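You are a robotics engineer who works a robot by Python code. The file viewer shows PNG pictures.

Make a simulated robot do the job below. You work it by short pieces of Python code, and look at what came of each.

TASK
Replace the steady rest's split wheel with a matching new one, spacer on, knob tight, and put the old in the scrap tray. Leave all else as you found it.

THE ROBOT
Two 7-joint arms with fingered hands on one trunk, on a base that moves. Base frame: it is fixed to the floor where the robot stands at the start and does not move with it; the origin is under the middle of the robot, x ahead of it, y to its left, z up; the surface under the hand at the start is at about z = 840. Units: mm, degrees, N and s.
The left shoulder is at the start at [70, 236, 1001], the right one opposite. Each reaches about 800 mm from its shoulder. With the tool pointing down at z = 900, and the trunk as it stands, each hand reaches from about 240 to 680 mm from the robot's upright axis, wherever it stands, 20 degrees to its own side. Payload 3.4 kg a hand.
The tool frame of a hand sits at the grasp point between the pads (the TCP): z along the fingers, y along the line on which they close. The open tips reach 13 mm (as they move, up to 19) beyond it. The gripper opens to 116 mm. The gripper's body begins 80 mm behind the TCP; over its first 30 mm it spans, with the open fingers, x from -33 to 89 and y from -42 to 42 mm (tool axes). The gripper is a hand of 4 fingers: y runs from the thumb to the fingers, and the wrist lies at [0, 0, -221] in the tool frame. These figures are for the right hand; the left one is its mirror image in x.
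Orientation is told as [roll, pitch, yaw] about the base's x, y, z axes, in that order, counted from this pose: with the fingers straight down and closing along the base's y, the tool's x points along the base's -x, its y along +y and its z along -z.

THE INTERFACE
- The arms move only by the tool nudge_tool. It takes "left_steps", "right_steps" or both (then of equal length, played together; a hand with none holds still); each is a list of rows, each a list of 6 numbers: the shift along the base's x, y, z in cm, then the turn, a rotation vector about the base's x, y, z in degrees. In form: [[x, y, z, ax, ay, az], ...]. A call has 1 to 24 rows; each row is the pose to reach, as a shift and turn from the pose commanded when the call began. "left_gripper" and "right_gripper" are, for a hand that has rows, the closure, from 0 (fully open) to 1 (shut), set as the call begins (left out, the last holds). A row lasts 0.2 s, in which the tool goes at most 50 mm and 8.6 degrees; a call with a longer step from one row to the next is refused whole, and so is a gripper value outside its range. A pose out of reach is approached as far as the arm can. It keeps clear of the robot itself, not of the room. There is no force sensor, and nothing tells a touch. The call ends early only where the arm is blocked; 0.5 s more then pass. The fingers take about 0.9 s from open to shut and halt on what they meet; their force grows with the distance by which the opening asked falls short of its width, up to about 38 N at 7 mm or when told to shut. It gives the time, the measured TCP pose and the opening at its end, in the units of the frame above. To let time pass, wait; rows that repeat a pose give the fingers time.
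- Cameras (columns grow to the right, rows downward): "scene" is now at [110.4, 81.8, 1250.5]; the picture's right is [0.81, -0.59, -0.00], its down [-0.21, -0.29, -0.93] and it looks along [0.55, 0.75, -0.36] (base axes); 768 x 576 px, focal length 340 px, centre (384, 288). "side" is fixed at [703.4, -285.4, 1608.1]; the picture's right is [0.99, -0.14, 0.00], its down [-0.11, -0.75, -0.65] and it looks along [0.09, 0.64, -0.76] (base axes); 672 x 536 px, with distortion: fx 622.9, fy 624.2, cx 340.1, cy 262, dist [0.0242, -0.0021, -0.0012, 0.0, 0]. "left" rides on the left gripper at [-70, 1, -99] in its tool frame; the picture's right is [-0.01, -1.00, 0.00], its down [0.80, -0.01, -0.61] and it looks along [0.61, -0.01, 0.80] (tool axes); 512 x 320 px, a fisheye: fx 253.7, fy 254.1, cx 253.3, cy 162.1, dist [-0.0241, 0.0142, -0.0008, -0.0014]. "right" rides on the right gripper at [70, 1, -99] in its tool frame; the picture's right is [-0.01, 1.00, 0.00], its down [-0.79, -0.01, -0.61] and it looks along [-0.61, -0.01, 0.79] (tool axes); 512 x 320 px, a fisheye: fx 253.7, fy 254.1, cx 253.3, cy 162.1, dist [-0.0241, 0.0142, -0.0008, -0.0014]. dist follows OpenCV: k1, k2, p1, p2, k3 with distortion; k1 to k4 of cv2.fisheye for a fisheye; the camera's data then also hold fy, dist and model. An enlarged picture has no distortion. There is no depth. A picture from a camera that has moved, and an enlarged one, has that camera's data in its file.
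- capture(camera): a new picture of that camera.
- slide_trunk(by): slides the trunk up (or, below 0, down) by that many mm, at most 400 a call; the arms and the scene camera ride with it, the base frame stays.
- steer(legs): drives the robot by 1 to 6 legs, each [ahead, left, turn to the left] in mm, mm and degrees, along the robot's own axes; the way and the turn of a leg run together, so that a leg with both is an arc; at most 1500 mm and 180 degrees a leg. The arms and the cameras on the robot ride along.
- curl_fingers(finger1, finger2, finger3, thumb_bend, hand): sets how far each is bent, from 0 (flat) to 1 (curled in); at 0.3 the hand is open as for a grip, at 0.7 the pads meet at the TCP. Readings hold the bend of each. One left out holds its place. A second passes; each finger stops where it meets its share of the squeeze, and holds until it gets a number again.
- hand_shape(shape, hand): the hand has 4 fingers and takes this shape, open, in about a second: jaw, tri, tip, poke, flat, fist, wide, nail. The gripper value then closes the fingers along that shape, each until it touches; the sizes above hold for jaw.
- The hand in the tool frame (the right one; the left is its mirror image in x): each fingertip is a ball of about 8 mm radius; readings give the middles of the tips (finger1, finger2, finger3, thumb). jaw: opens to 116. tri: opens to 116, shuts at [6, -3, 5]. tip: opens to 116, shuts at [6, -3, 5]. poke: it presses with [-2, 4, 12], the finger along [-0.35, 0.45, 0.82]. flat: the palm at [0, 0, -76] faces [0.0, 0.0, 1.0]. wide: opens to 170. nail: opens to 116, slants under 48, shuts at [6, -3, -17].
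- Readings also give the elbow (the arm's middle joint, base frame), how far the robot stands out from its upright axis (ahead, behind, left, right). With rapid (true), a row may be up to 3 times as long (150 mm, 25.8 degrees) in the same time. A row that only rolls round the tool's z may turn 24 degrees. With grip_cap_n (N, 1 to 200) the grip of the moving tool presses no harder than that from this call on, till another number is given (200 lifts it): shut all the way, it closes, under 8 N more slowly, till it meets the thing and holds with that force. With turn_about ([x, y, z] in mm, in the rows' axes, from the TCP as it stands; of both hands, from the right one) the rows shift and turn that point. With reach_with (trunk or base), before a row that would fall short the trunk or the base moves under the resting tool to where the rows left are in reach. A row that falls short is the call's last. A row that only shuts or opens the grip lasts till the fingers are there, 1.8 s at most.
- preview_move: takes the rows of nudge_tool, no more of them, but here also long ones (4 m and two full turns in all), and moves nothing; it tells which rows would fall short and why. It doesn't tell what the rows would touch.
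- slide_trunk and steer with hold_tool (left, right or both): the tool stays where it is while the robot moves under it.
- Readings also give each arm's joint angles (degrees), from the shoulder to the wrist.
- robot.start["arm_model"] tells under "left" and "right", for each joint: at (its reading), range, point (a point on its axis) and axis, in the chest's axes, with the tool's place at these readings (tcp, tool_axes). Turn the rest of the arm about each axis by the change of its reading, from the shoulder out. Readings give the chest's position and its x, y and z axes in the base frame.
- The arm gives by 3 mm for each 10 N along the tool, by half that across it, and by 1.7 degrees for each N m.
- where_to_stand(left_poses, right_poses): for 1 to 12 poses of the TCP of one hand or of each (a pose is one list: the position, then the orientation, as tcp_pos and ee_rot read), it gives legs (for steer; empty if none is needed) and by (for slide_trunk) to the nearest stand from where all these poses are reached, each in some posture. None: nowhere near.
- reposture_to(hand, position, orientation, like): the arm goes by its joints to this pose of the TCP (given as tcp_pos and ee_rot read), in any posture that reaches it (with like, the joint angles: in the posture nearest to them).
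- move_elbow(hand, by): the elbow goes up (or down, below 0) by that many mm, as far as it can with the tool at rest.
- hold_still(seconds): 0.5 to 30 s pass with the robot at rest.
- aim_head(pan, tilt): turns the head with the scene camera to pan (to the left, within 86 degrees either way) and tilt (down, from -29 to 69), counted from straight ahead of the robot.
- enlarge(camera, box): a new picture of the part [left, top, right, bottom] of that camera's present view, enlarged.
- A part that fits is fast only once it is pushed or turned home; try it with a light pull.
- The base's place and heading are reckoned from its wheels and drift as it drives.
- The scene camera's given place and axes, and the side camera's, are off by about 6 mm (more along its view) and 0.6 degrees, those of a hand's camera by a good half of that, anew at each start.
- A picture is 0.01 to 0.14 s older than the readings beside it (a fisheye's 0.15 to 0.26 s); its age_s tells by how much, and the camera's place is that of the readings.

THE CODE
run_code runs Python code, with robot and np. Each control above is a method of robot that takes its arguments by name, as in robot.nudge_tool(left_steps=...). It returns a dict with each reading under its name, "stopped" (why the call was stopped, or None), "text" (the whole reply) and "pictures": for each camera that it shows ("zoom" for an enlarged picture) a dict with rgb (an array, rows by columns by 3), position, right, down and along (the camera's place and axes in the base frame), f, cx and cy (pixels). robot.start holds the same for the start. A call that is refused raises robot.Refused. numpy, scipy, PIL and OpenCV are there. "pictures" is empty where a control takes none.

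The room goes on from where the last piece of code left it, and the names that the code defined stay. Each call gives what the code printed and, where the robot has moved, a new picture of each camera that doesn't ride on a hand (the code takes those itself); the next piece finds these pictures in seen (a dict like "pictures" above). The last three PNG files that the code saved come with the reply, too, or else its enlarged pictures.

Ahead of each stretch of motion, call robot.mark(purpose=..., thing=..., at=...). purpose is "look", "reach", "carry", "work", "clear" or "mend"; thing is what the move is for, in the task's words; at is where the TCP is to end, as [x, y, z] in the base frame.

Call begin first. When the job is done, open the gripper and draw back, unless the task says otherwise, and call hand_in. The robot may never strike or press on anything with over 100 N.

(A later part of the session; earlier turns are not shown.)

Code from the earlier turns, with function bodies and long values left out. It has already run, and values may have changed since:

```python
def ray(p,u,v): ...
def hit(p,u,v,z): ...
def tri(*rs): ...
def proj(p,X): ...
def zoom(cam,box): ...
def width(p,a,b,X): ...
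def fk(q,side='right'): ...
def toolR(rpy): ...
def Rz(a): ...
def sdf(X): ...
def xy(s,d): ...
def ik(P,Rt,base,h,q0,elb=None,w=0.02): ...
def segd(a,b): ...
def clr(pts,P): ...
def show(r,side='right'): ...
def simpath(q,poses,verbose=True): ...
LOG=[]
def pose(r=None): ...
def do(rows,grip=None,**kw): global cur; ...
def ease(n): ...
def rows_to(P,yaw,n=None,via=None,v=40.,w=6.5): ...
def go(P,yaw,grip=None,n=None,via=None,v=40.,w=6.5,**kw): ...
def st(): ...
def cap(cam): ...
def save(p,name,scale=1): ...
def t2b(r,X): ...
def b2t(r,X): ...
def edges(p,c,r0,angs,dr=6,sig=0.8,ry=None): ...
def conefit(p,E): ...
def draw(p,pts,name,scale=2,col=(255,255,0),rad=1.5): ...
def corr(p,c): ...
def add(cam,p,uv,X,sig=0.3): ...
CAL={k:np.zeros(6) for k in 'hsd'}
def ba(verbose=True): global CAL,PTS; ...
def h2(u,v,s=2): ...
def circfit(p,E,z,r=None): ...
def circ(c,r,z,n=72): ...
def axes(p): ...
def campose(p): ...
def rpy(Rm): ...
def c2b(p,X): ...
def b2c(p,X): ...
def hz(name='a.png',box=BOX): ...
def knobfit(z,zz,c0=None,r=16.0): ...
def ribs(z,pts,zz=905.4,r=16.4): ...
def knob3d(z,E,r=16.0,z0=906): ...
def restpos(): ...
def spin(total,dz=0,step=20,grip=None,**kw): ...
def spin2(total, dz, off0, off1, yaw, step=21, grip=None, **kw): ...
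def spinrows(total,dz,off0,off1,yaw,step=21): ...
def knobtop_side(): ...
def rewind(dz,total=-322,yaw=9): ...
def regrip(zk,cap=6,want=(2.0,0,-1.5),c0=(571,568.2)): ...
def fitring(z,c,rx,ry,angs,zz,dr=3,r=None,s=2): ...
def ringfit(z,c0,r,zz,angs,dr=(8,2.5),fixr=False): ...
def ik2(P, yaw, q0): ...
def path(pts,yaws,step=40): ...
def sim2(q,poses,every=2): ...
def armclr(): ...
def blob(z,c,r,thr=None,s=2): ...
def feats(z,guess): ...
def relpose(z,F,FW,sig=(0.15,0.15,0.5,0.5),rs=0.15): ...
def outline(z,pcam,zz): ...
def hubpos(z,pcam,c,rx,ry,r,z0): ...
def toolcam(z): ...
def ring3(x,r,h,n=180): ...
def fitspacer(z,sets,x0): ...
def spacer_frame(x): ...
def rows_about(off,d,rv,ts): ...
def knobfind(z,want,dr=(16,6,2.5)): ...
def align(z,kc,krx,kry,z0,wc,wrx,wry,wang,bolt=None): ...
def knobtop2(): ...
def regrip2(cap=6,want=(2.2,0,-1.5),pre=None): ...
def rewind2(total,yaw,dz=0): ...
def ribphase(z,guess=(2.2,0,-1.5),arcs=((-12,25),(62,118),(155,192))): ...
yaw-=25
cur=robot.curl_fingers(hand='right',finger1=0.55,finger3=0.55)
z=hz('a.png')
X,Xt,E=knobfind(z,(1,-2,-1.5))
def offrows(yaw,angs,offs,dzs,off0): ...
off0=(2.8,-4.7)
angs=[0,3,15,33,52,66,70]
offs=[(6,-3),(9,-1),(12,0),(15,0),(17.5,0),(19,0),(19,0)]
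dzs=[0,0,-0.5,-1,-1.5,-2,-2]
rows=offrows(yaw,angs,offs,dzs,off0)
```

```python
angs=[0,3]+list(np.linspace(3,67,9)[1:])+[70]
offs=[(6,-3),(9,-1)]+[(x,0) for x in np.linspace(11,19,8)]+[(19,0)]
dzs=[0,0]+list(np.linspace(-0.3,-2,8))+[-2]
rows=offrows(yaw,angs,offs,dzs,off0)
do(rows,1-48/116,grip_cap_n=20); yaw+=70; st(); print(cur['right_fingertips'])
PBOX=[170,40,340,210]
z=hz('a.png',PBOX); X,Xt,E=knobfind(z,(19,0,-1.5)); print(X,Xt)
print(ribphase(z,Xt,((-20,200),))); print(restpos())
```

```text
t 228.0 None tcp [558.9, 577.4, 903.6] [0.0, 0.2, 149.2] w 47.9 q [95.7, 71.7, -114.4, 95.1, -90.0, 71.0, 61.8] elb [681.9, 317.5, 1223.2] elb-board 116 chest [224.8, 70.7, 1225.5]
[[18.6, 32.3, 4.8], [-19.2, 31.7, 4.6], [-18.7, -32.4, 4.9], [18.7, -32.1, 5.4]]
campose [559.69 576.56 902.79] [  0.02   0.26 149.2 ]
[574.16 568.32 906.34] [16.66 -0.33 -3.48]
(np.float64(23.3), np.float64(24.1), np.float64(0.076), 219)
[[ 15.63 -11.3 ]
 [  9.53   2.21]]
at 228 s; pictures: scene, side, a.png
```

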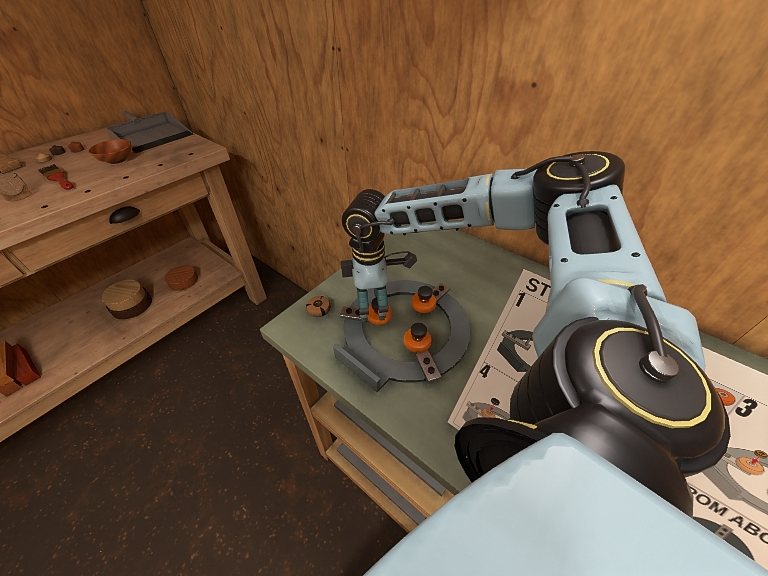

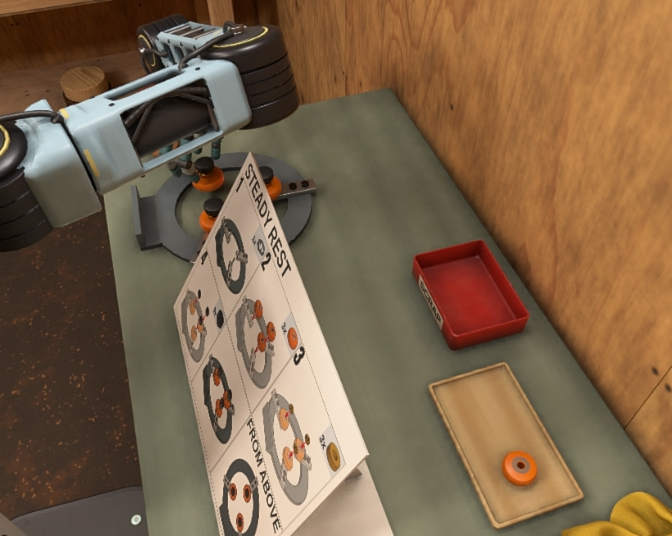

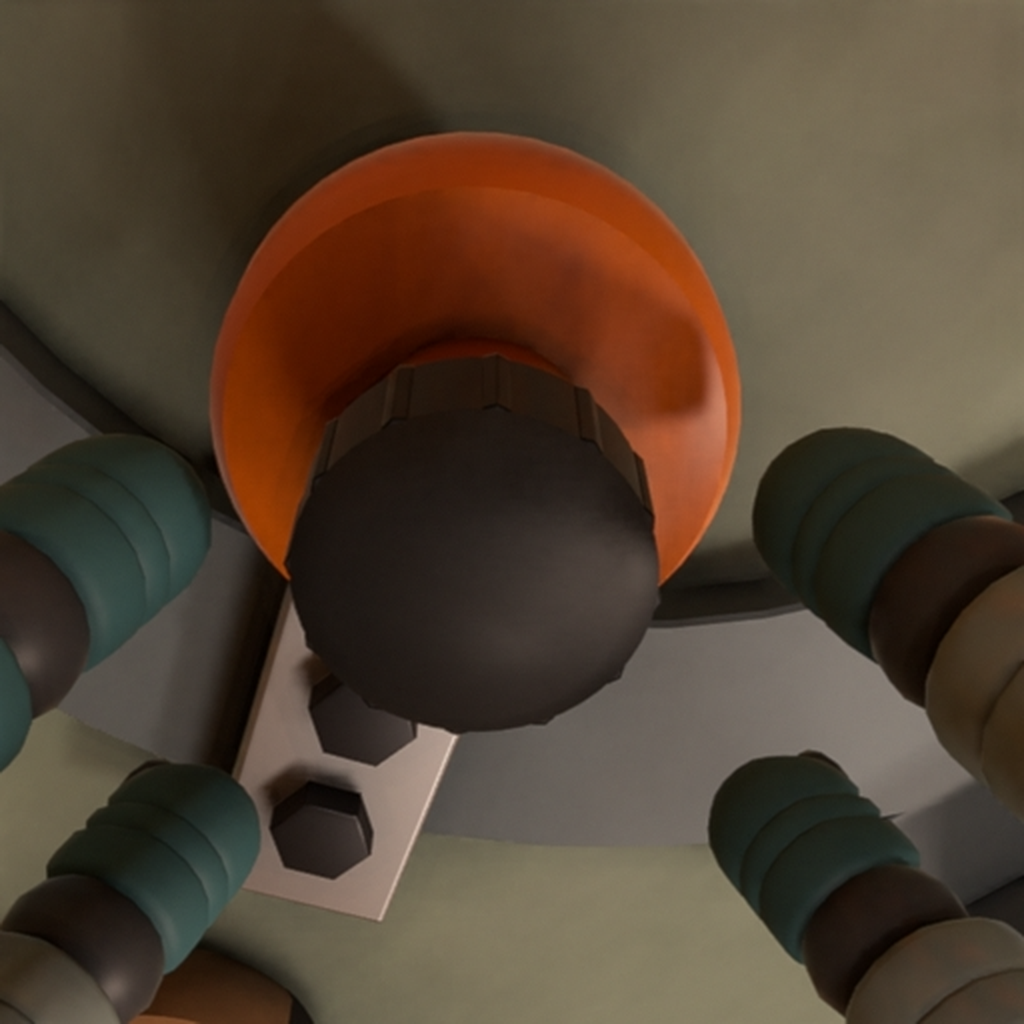

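```python
robot.mark(purpose='work',thing='knob',at=[565,585,904])
r0=offrows(yaw,[0],[(19,0)],[1.0],(16.8,-0.3))
do(r0*2,1.0,grip_cap_n=30); st(); print(cur['right_fingertips'])
z=hz('b.png',PBOX); print(restpos())
PA=((-5,-4),)
def ph2(z,g=(19,0,-2.5)): return ribphase(z,g,((25,155),(215,325)))
print(ph2(z))
```

```text
t 229.0 None tcp [556.6, 578.6, 905.2] [0.0, 0.2, 149.1] w 25.6 q [95.8, 71.5, -114.3, 95.0, -89.9, 71.2, 62.0] elb [678.6, 316.5, 1224.5] elb-board 117 chest [225.0, 71.0, 1225.5]
[[18.6, 22.9, 5.1], [-19.1, 20.3, 4.8], [-18.4, -21.1, 4.3], [19.4, -23.1, 5.1]]
campose [557.92 578.15 904.17] [ -0.     0.27 149.22]
[[ 15.63 -11.3 ]
 [  9.53   2.21]]
(np.float64(21.4), np.float64(22.1), np.float64(0.081), 240)
at 229 s; pictures: scene, side, b.png
```

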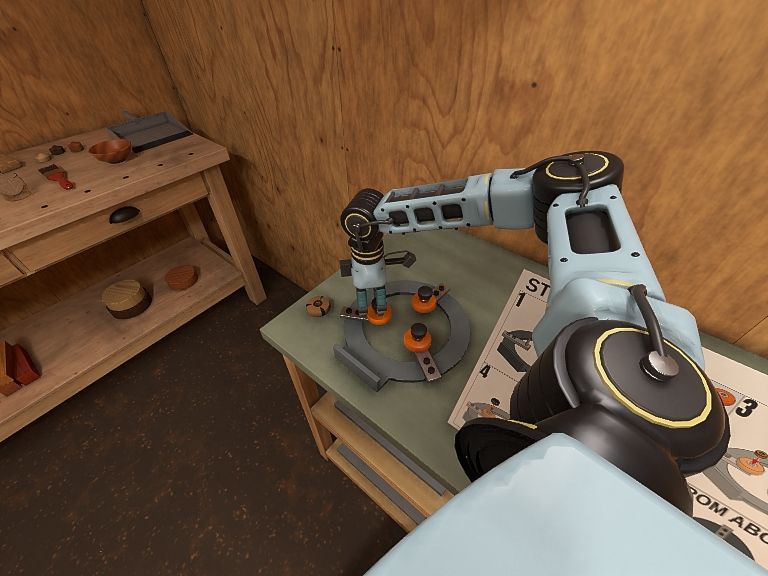

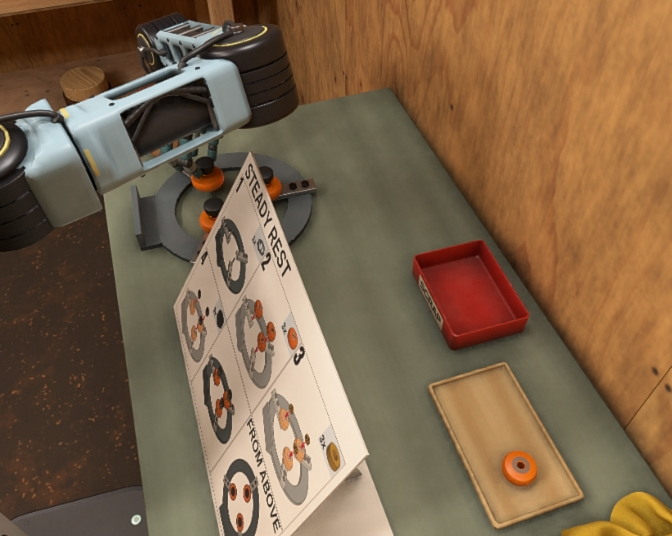

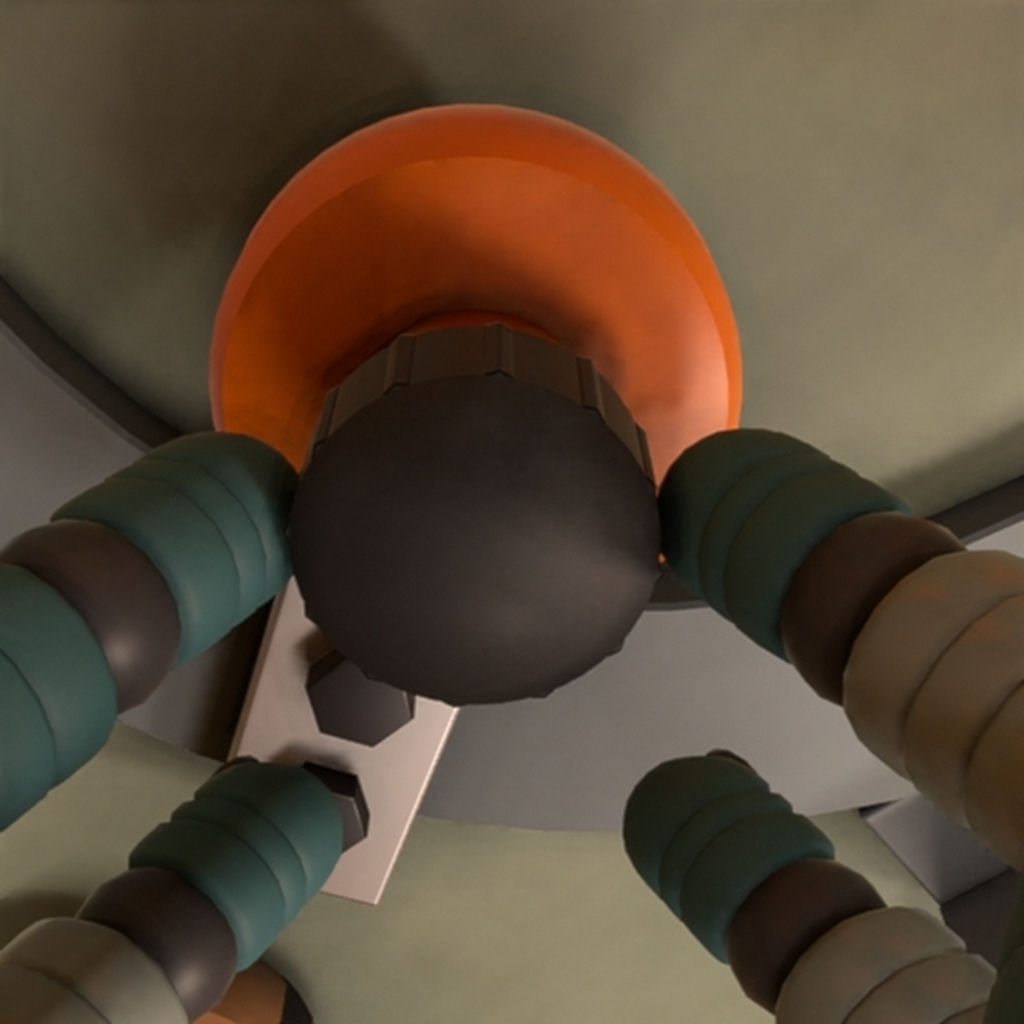

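```python
def pturn(total,step=8.0):
    global yaw
    n=int(np.ceil(abs(total)/step))
    angs=list(np.linspace(0,total,n+1)[1:])
    rows=offrows(yaw,angs,[(19,0)]*n,[0]*n,(19,0))
    do(rows); yaw+=total; st(); print(cur['right_fingertips'])
pturn(-24,6)
z=hz('b.png',PBOX); print(restpos()); print(ph2(z))
```

```text
t 230.5 None tcp [563.6, 584.9, 903.8] [0.4, 0.4, 125.1] w 17.9 q [95.4, 70.6, -114.5, 92.3, -88.6, 70.9, 84.0] elb [679.0, 318.9, 1224.8] elb-board 117 chest [224.3, 70.6, 1227.9]
[[19.1, 21.4, 3.8], [-19.4, 3.8, 3.9], [-19.1, -5.5, 2.7], [19.0, -20.0, 4.0]]
campose [563.71 584.36 903.  ] [  0.31   0.4  125.12]
[[ 15.63 -11.3 ]
 [  9.53   2.21]]
(np.float64(21.2), np.float64(16.1), np.float64(0.075), 237)
at 230 s; pictures: scene, side, b.png
```

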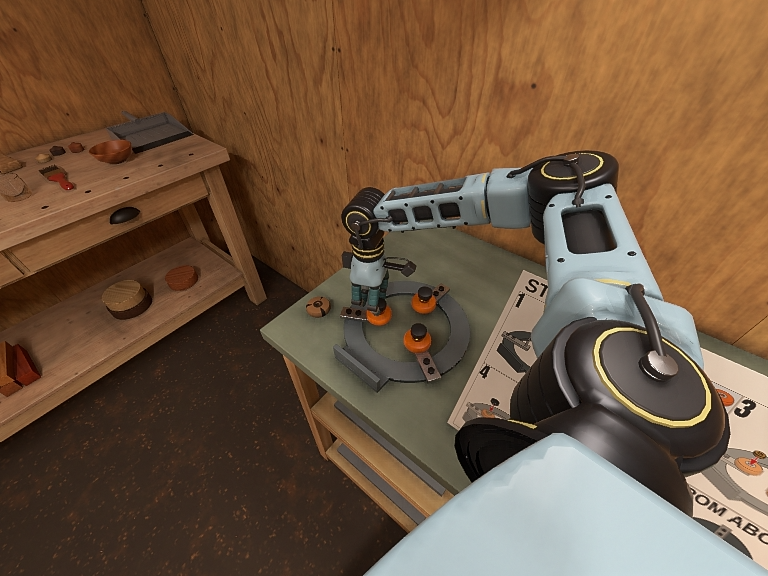

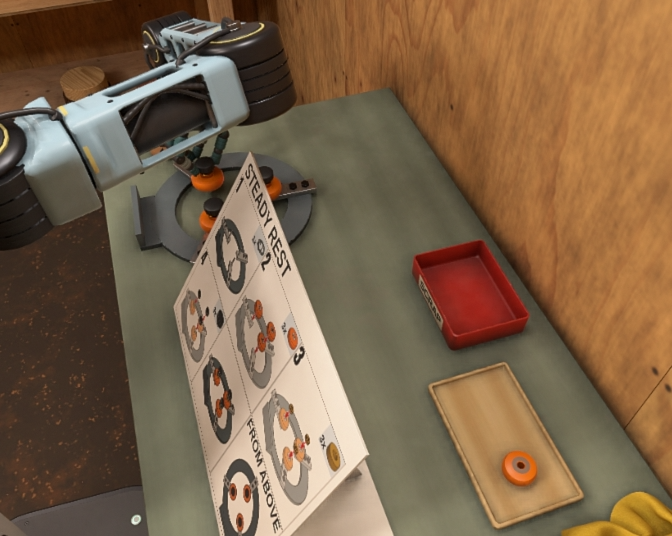

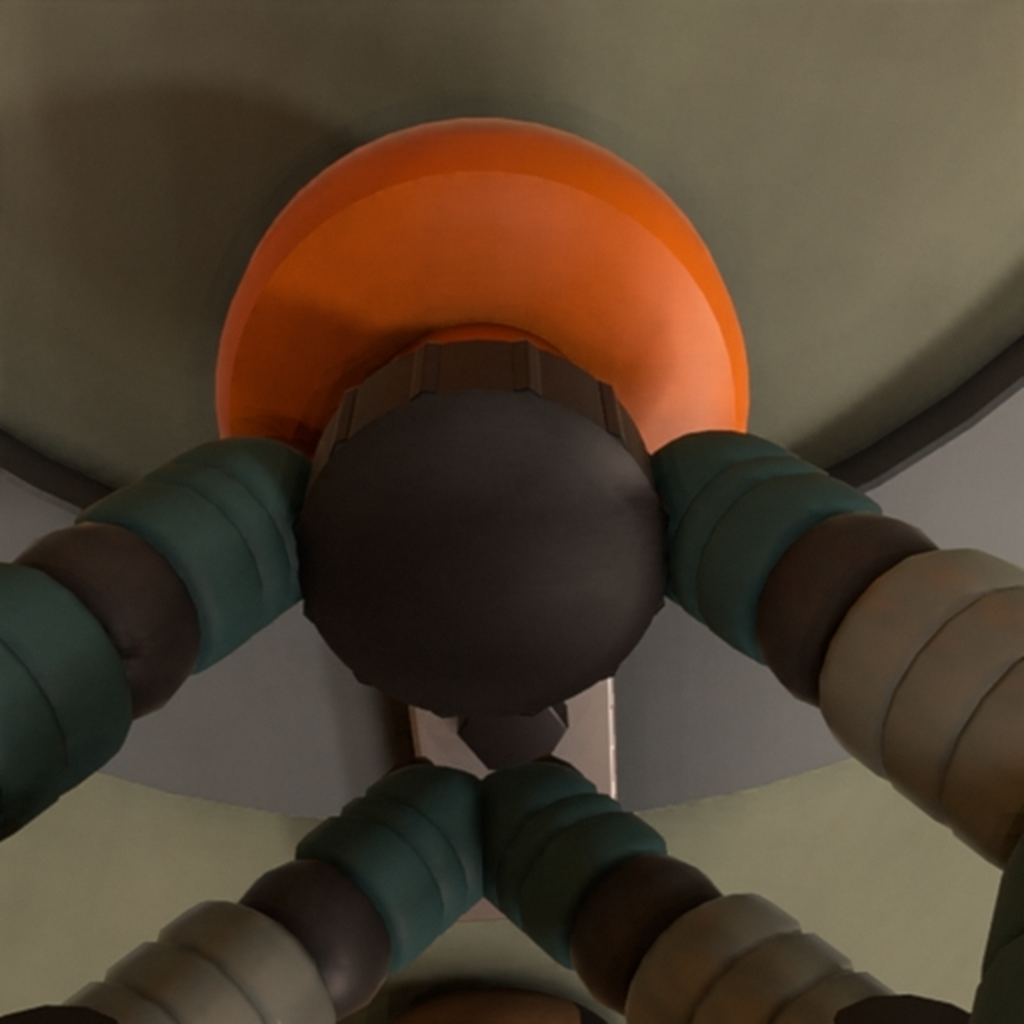

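```python
n=4; angs=list(np.linspace(0,-18,n+1)[1:])
rows=[[0]*6]+offrows(yaw,angs,[(19,0)]*n,[0]*n,(18.6,0))
do(rows,1.0,grip_cap_n=200); yaw-=18; st(); print(cur['right_fingertips'])
z=hz('b.png',PBOX); print(restpos()); print(ph2(z))
```

```text
t 232.0 None tcp [568.1, 585.8, 903.7] [0.3, 0.5, 107.8] w 18.6 q [94.6, 70.5, -113.6, 91.0, -88.4, 71.1, 100.1] elb [681.5, 322.0, 1225.6] elb-board 118 chest [224.4, 70.0, 1227.2]
[[19.1, 21.4, 3.8], [-19.4, 3.8, 3.9], [-19.1, -5.5, 2.7], [18.1, -21.1, 3.1]]
campose [569.21 586.56 903.05] [  0.34   0.53 107.8 ]
[[ 15.63 -11.3 ]
 [  9.53   2.21]]
(np.float64(0.8), np.float64(13.0), np.float64(0.024), 205)
at 232 s; pictures: scene, side, b.png
```

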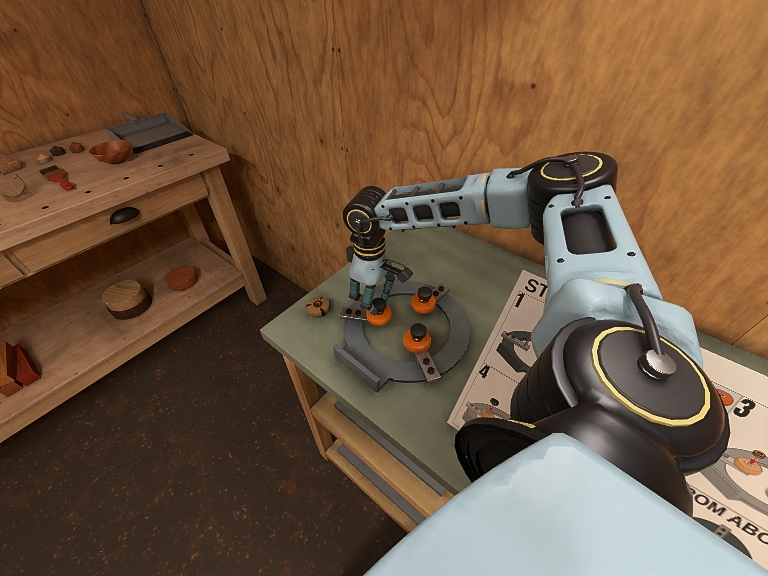

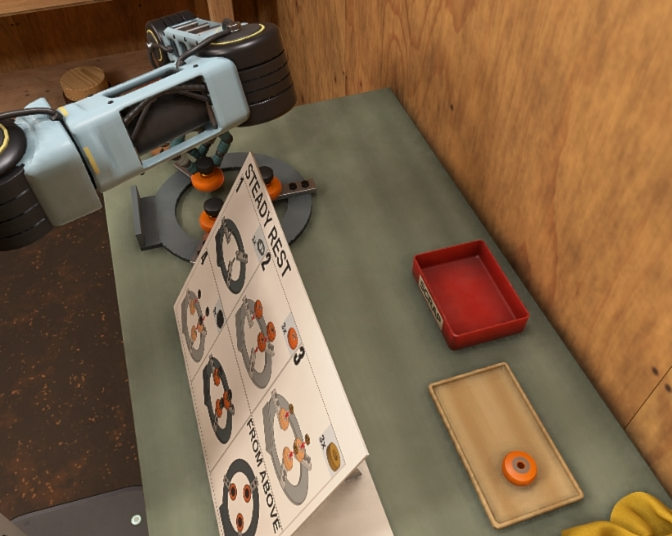

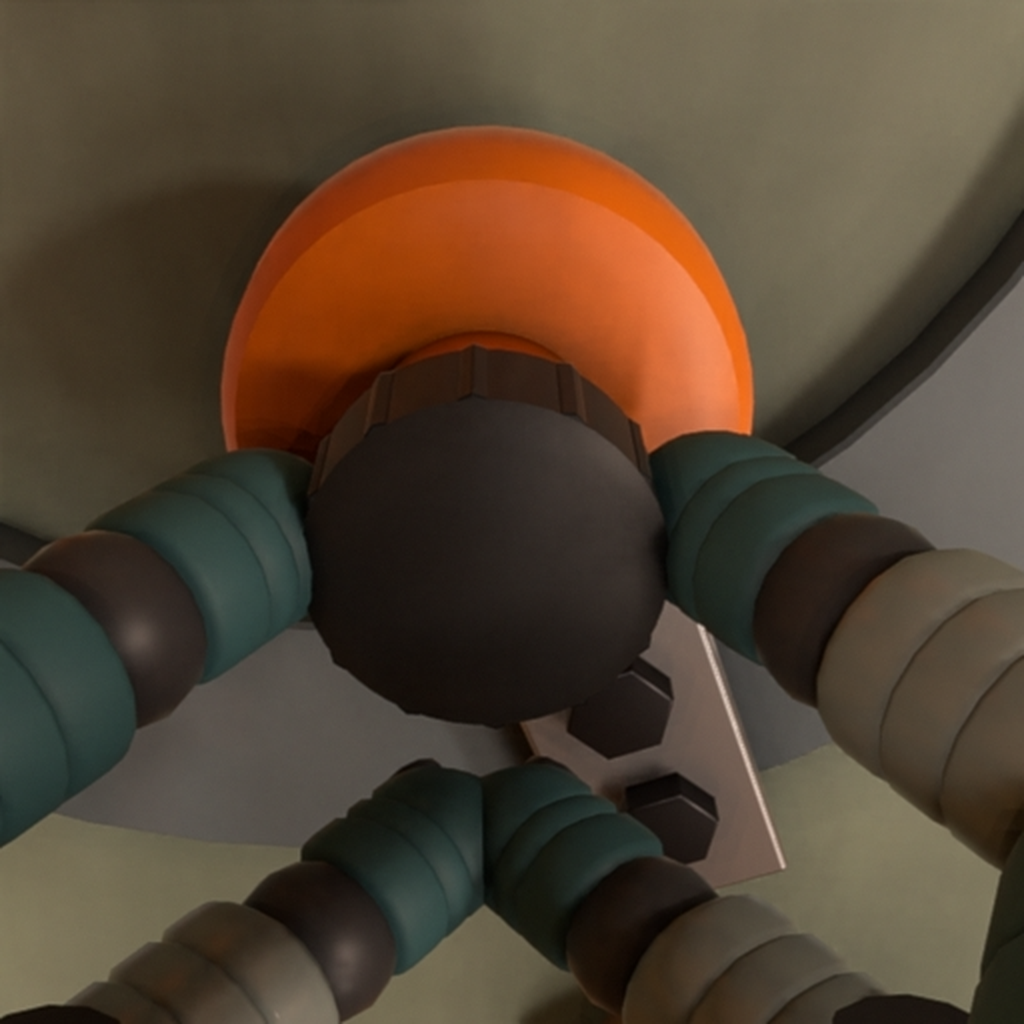

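```python
angs=[0,2,8,14,16]
offs=[(18,0.4),(15,0),(8,0),(2,0),(0.3,0)]
rows=offrows(yaw,angs,offs,[0,0,0.3,0.5,0.5],(18,0.5))
robot.mark(purpose='reach',thing='knob',at=[573,568,905])
do(rows,1-42/116); yaw+=16; st(); print(cur['right_fingertips'])
z=hz('a.png'); X,Xt,E=knobfind(z,(0.3,0,-2.5)); print(X,Xt)
print(ribphase(z,Xt,((-20,200),)),ribphase(z,Xt,((0,360),))); print(restpos())
```

```text
t 234.2 None tcp [572.0, 570.4, 905.2] [-0.2, 0.3, 123.1] w 41.7 q [94.8, 74.4, -113.1, 96.0, -90.9, 71.5, 86.4] elb [687.0, 305.8, 1226.8] elb-board 120 chest [224.8, 70.1, 1228.1]
[[19.2, 28.2, 4.2], [-19.0, 28.9, 4.8], [-18.7, -28.6, 5.1], [18.8, -30.0, 4.7]]
campose [572.89 569.12 905.52] [ -0.15   0.32 123.23]
[574.87 567.45 906.94] [ 2.49 -0.74 -1.41]
(np.float64(20.5), np.float64(17.3), np.float64(0.067), 217) (np.float64(21.6), np.float64(18.3), np.float64(0.07), 351)
[[ 15.63 -11.3 ]
 [  9.53   2.21]]
at 234 s; pictures: scene, side, a.png
```

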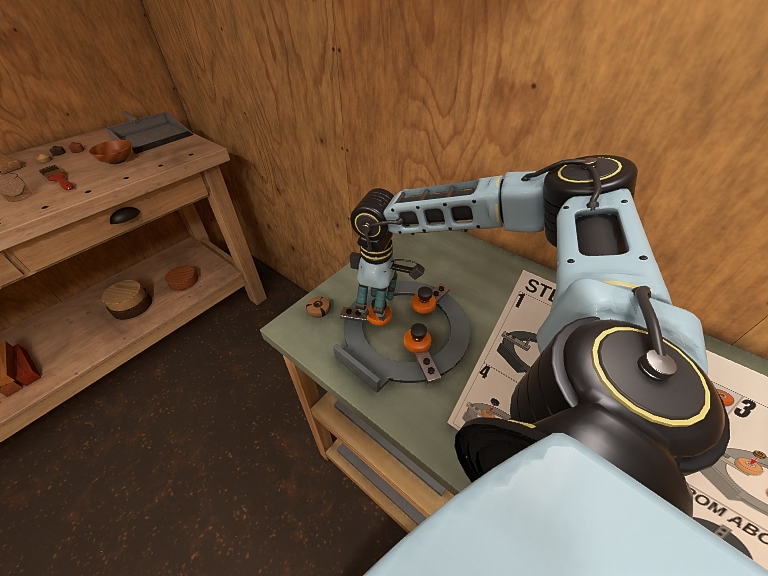

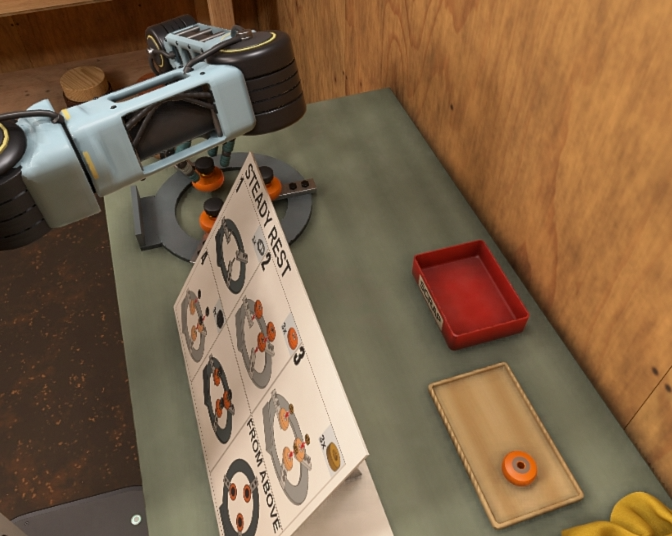

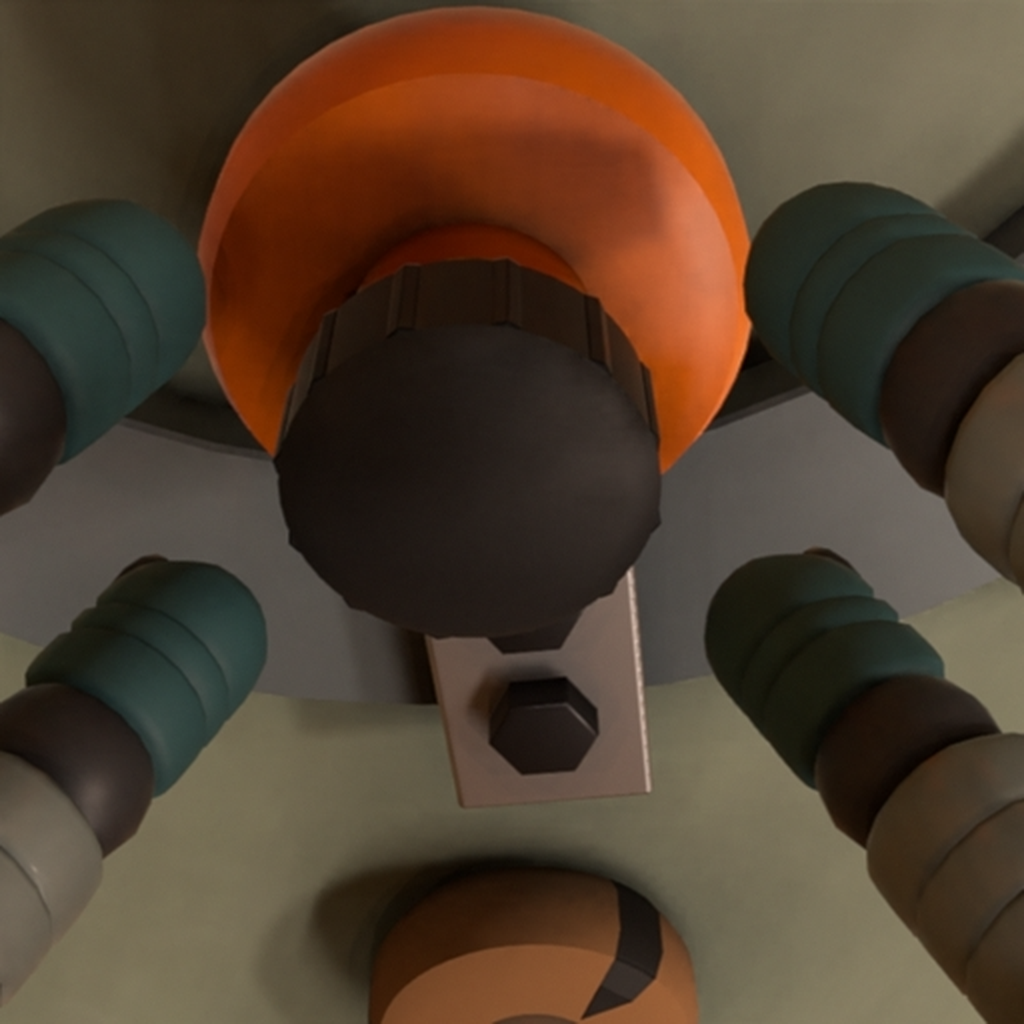

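```python
robot.mark(purpose='work',thing='knob',at=[573.5,568,904.5])
do(offrows(yaw,[0],[(1.0,0)],[-1.0],(2.5,-0.7)))
cur=robot.curl_fingers(hand='right',finger1=0.70,finger2=0.70,finger3=0.70,thumb_bend=0.70); st(); print(cur['right_fingertips'],cur['right_bend'])
z=hz('a.png'); print(ribphase(z,(1,0,-2.5))); print(restpos())
```

```text
t 236.1 None tcp [574.4, 568.1, 903.9] [-0.1, 0.2, 123.0] w 2.5 q [94.7, 74.9, -113.1, 96.2, -91.0, 71.4, 86.3] elb [689.4, 306.3, 1222.0] elb-board 115 chest [225.3, 69.6, 1228.1]
[[19.1, 8.5, 6.8], [-19.4, 11.9, 7.0], [-19.1, -11.1, 5.6], [18.6, -8.8, 4.0]] [0.69, 0.66, 0.68, 0.7]
campose [575.17 567.65 904.46] [ -0.1    0.19 123.07]
(np.float64(19.8), np.float64(16.8), np.float64(0.072), 116)
[[ 15.63 -11.3 ]
 [  9.53   2.21]]
at 236 s; pictures: scene, side, a.png
```

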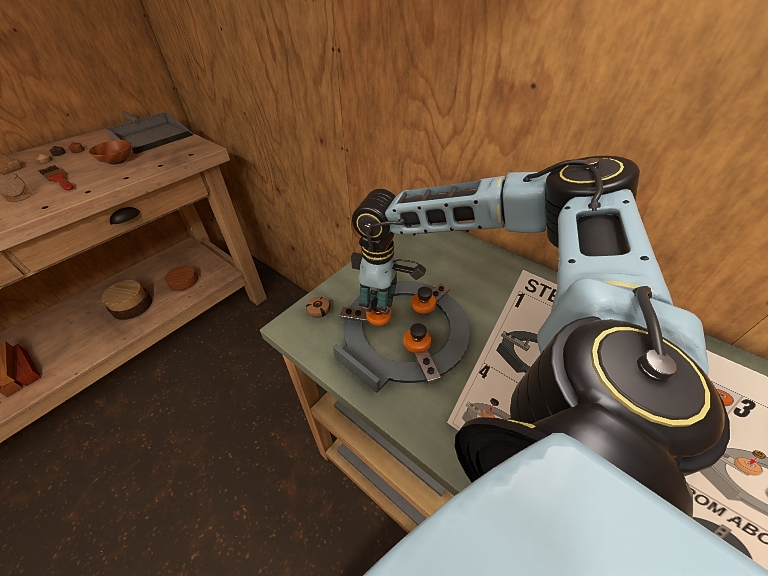

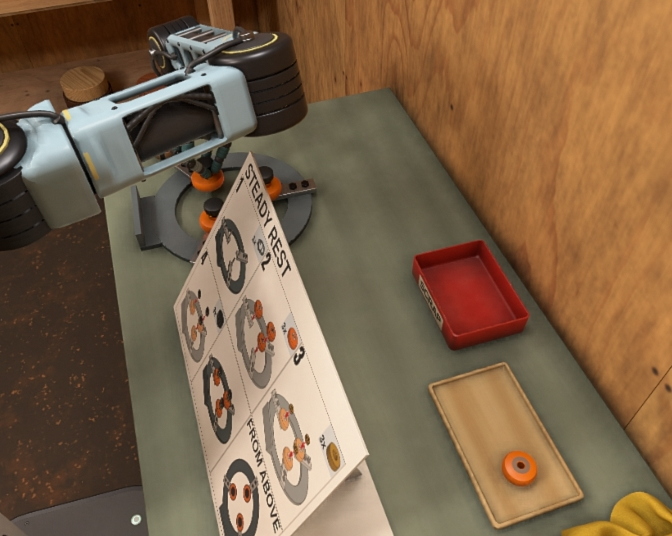

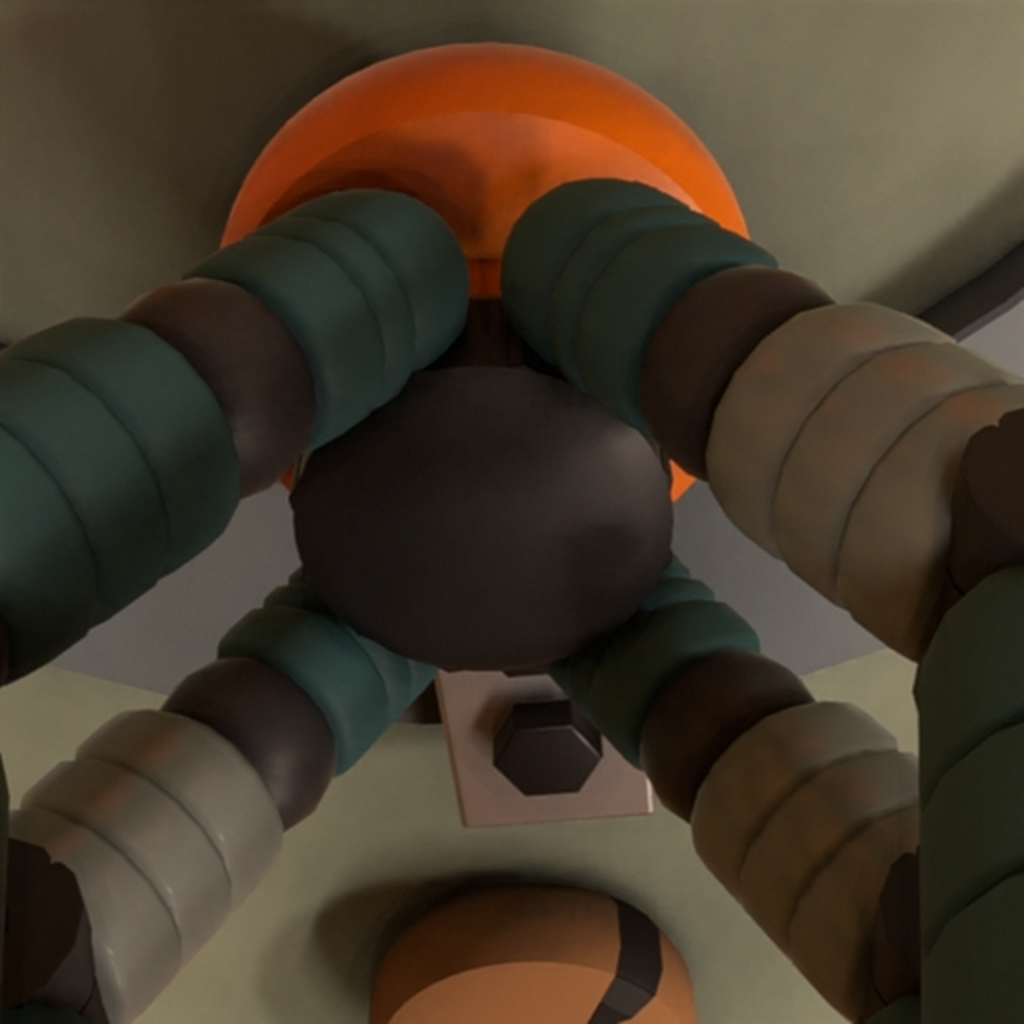

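```python
n=4; angs=list(np.linspace(0,-20,n+1)[1:])
do(offrows(yaw,angs,[(0,0)]*n,[0]*n,(0,0))); yaw-=20; st(); print(yaw+360,cur['right_fingertips'],cur['right_bend'])
z=hz('a.png'); print(ribphase(z,(0,0,-2.5)),ribphase(z,(-1,0,-2.5),((-12,20),(68,112),(160,192)))); print(restpos())
```

```text
t 237.5 None tcp [573.0, 567.9, 903.9] [0.0, -0.1, 103.5] w 1.6 q [97.4, 74.8, -116.2, 96.6, -90.3, 70.7, 105.9] elb [687.9, 303.4, 1224.3] elb-board 117 chest [223.1, 68.3, 1226.2]
103 [[18.8, 6.0, 6.7], [-19.4, 11.9, 7.0], [-19.0, -12.0, 7.1], [18.1, -11.3, 5.7]] [0.71, 0.66, 0.66, 0.68]
campose [572.85 567.76 905.26] [  0.02  -0.05 103.56]
(np.float64(20.9), np.float64(7.4), np.float64(0.071), 128) (np.float64(21.4), np.float64(7.8), np.float64(0.059), 108)
[[ 15.63 -11.3 ]
 [  9.53   2.21]]
at 238 s; pictures: scene, side, a.png
```

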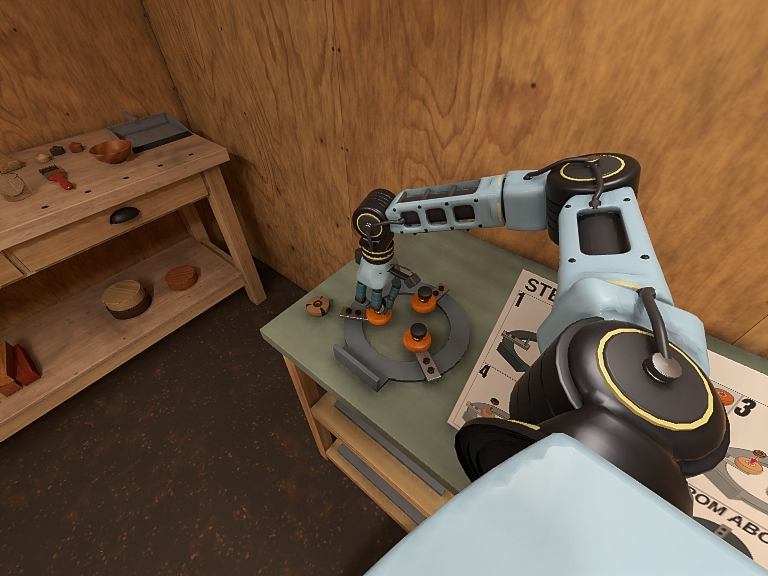

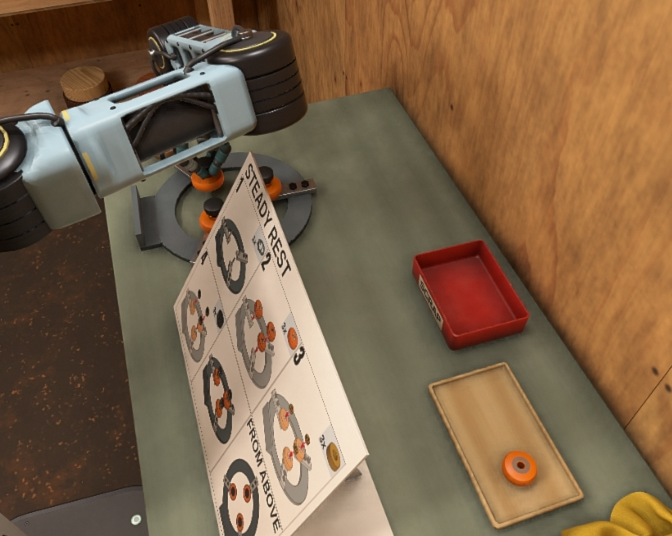

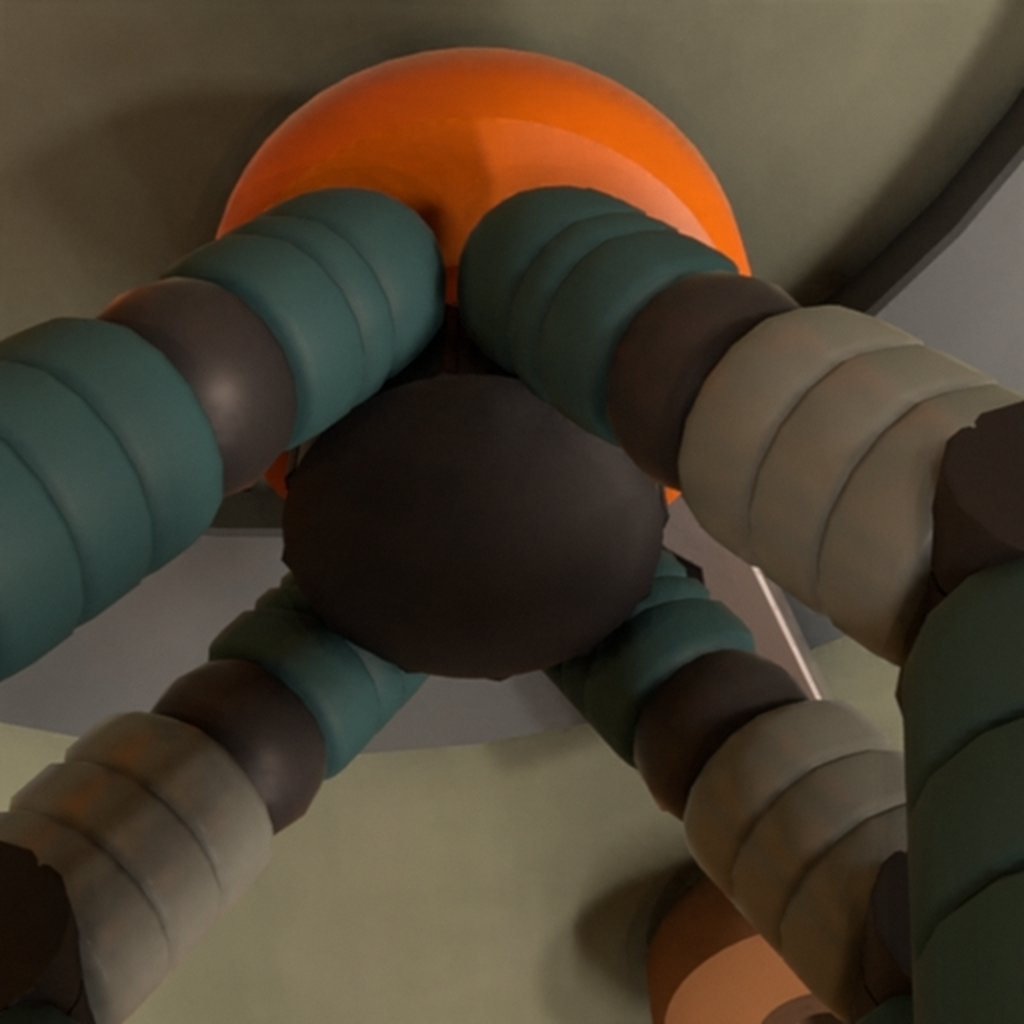

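```python
for i,l in enumerate(LOG[36:58],36):
    print(i,l['clock'],l['right_tcp_pos'],l['right_ee_rot'],l['right_joint angles'],l['right_elbow'])
zs=zoom('scene',[285,275,355,335]); save(zs,'s.png',1)
zh=zoom('right',[200,180,380,320]); save(zh,'h.png',1)
```

```text
36 97.3 [464.2, 687.5, 853.5] [0.2, -0.5, -80.1] [86.3, 36.5, -115.9, 55.6, -75.9, 65.7, -75.2] [556.7, 424.9, 1196.8]
37 98.5 [465.2, 688.1, 852.6] [0.0, -0.6, -80.2] [86.1, 36.3, -115.7, 54.9, -75.6, 65.9, -75.7] [558.2, 425.1, 1194.3]
38 101.6 [736.0, 519.3, 1104.6] [0.0, 0.0, -115.0] [125.1, 92.0, -106.3, 86.2, -92.5, 108.6, -63.0] [720.2, 227.7, 1231.5]
39 103.2 [835.3, 416.6, 1132.4] [-0.1, 0.1, -132.6] [98.5, 105.7, -71.9, 81.6, -96.4, 115.3, -65.3] [722.6, 161.0, 1226.9]
40 108.8 [937.9, 81.7, 933.6] [-0.1, 0.0, -170.5] [63.1, 137.7, -115.6, 71.1, -51.7, 58.9, -84.0] [668.6, 27.9, 1293.2]
41 111.4 [944.1, 84.6, 871.1] [-0.2, -0.1, -169.9] [55.0, 121.8, -133.3, 63.5, -20.8, 46.8, -99.4] [707.6, 90.4, 1282.1]
42 112.4 [941.4, 84.6, 857.9] [-0.1, 0.0, -169.9] [57.2, 120.9, -135.9, 63.4, -20.6, 45.2, -99.6] [707.0, 91.7, 1274.3]
43 113.7 [941.8, 84.7, 858.9] [-0.1, 0.0, -169.9] [57.0, 120.8, -135.6, 63.4, -20.6, 45.3, -99.4] [704.7, 94.8, 1274.0]
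44 118.4 [804.5, 449.2, 1109.6] [-0.1, -0.1, -108.1] [8.3, 135.1, -43.2, 85.1, -39.7, 71.9, -98.8] [654.1, 190.1, 1405.3]
45 123.5 [570.0, 569.1, 990.2] [-0.1, 0.0, -45.9] [74.4, 77.8, -74.8, 100.0, -93.2, 90.4, -104.4] [695.1, 287.6, 1211.0]
46 126.9 [571.1, 570.6, 918.1] [-0.1, -0.1, -46.1] [111.8, 72.9, -130.7, 97.0, -85.8, 69.5, -104.9] [686.6, 309.9, 1241.9]
47 128.6 [568.7, 568.5, 908.6] [0.0, -0.1, -46.1] [103.7, 73.8, -122.8, 97.2, -88.6, 70.0, -103.9] [683.7, 306.9, 1233.9]
48 129.8 [568.7, 569.6, 899.1] [0.0, 0.1, -45.9] [102.4, 73.2, -123.2, 96.2, -88.5, 68.4, -104.4] [686.4, 309.4, 1229.6]
49 131.5 [569.2, 568.6, 874.6] [-0.1, 0.1, -46.0] [98.6, 71.2, -123.7, 93.9, -88.7, 64.2, -104.4] [682.0, 315.3, 1227.1]
50 132.5 [569.0, 571.2, 874.2] [-0.1, 0.1, -45.9] [98.8, 71.4, -123.7, 94.3, -88.9, 64.4, -104.2] [682.0, 315.3, 1227.1]
51 134.7 [476.1, 671.7, 916.9] [0.2, -0.2, -45.9] [94.6, 45.9, -114.2, 70.0, -79.7, 71.5, -104.3] [595.0, 402.3, 1229.6]
52 137.2 [500.8, 673.8, 888.8] [0.2, -0.3, -45.9] [90.6, 46.0, -114.1, 65.0, -79.4, 68.8, -109.0] [594.3, 404.1, 1215.2]
53 138.5 [501.7, 675.8, 857.2] [0.1, -0.2, -45.9] [86.2, 43.7, -113.9, 61.0, -79.2, 65.6, -110.5] [587.0, 405.9, 1198.2]
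54 139.4 [502.1, 674.4, 852.8] [0.2, -0.1, -46.0] [85.7, 43.6, -113.9, 60.9, -79.3, 65.1, -110.4] [587.8, 406.2, 1193.8]
55 140.6 [502.4, 674.6, 853.0] [0.2, -0.1, -46.0] [85.7, 43.6, -113.9, 60.8, -79.3, 65.1, -110.5] [587.8, 406.2, 1193.8]
56 142.1 [500.9, 673.0, 878.7] [-0.3, -0.2, -46.0] [89.6, 45.3, -115.1, 63.9, -78.3, 67.4, -109.7] [593.6, 404.8, 1214.0]
57 145.4 [569.5, 547.0, 914.9] [16.0, -1.3, -100.2] [102.8, 68.4, -122.9, 102.3, -98.8, 81.8, -37.1] [674.0, 328.1, 1239.4]
at 238 s; pictures: s.png, h.png
```

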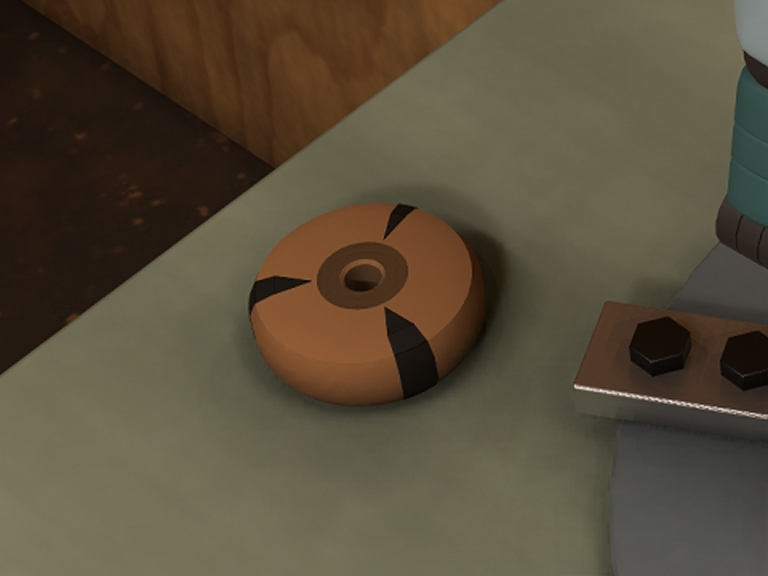

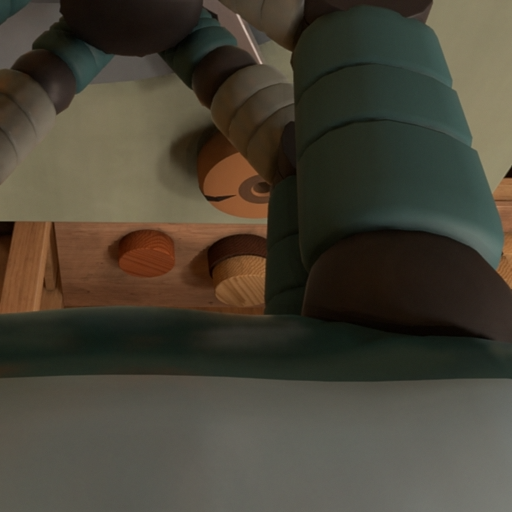

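```python
Ws=hit(corr(zs,CAL['s']),362,275,860); Wh=hit(corr(zh,CAL['h']),260,188,860); print(Ws,Wh)
W=np.array([488.,689.])
if np.linalg.norm(Ws[:2]-W)<8: 
    robot.mark(purpose='clear',thing='knob',at=[573,568,935])
    p,_=pose()
    rows=[[0]*6,[0,0,0.3,0,0,0]]+rows_to((W[0]+2,W[1]-3,890),100,via=[p+[0,0,42],(530,630,935)],v=28)
    print(np.round(np.array(rows)[:,:3],1).tolist())
```

```text
[487.58 690.53 860.  ] [488.53 692.66 860.  ]
[[0.0, 0.0, 0.0], [0.0, 0.0, 0.3], [0.0, 0.0, 1.5], [-0.4, 0.6, 3.5], [-1.9, 2.8, 3.7], [-3.6, 5.2, 3.1], [-5.2, 7.4, 2.0], [-6.5, 9.3, 0.6], [-7.6, 10.8, -0.6], [-8.3, 11.8, -1.4]]
at 238 s; pictures: none, as the robot has not moved
```

```python
W=np.array([488.,690.5])
p,_=pose()
rows=[[0]*6,[0,0,0.3,0,0,0]]+rows_to((W[0],W[1],890),100,via=[p+[0,0,46],(530,630,940)],v=28)
robot.mark(purpose='reach',thing='old split wheel',at=[488,690,890])
do(rows,1-64/116,grip_cap_n=14); st(); print(cur['right_fingertips'])
z=hz('a.png',[150,75,360,250]); print(restpos())
t,zk=knobtop_side(); print(t); save(zk,'k.png',1)
```

```text
t 241.2 None tcp [488.2, 689.9, 893.2] [0.0, 0.4, 99.4] w 64.5 q [89.6, 41.5, -112.4, 58.8, -77.9, 70.8, 103.9] elb [577.4, 414.1, 1211.2] elb-board 156 chest [223.7, 71.1, 1222.4]
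[[18.5, 40.1, 4.4], [-19.0, 41.5, 4.5], [-18.9, -39.8, 4.9], [18.1, -39.7, 4.6]]
campose [487.9  689.56 892.05] [ 0.01  0.45 99.5 ]
[[ 15.63 -11.3 ]
 [ 10.04   2.14]]
146.87299334393848
at 241 s; pictures: scene, side, a.png, k.png
```

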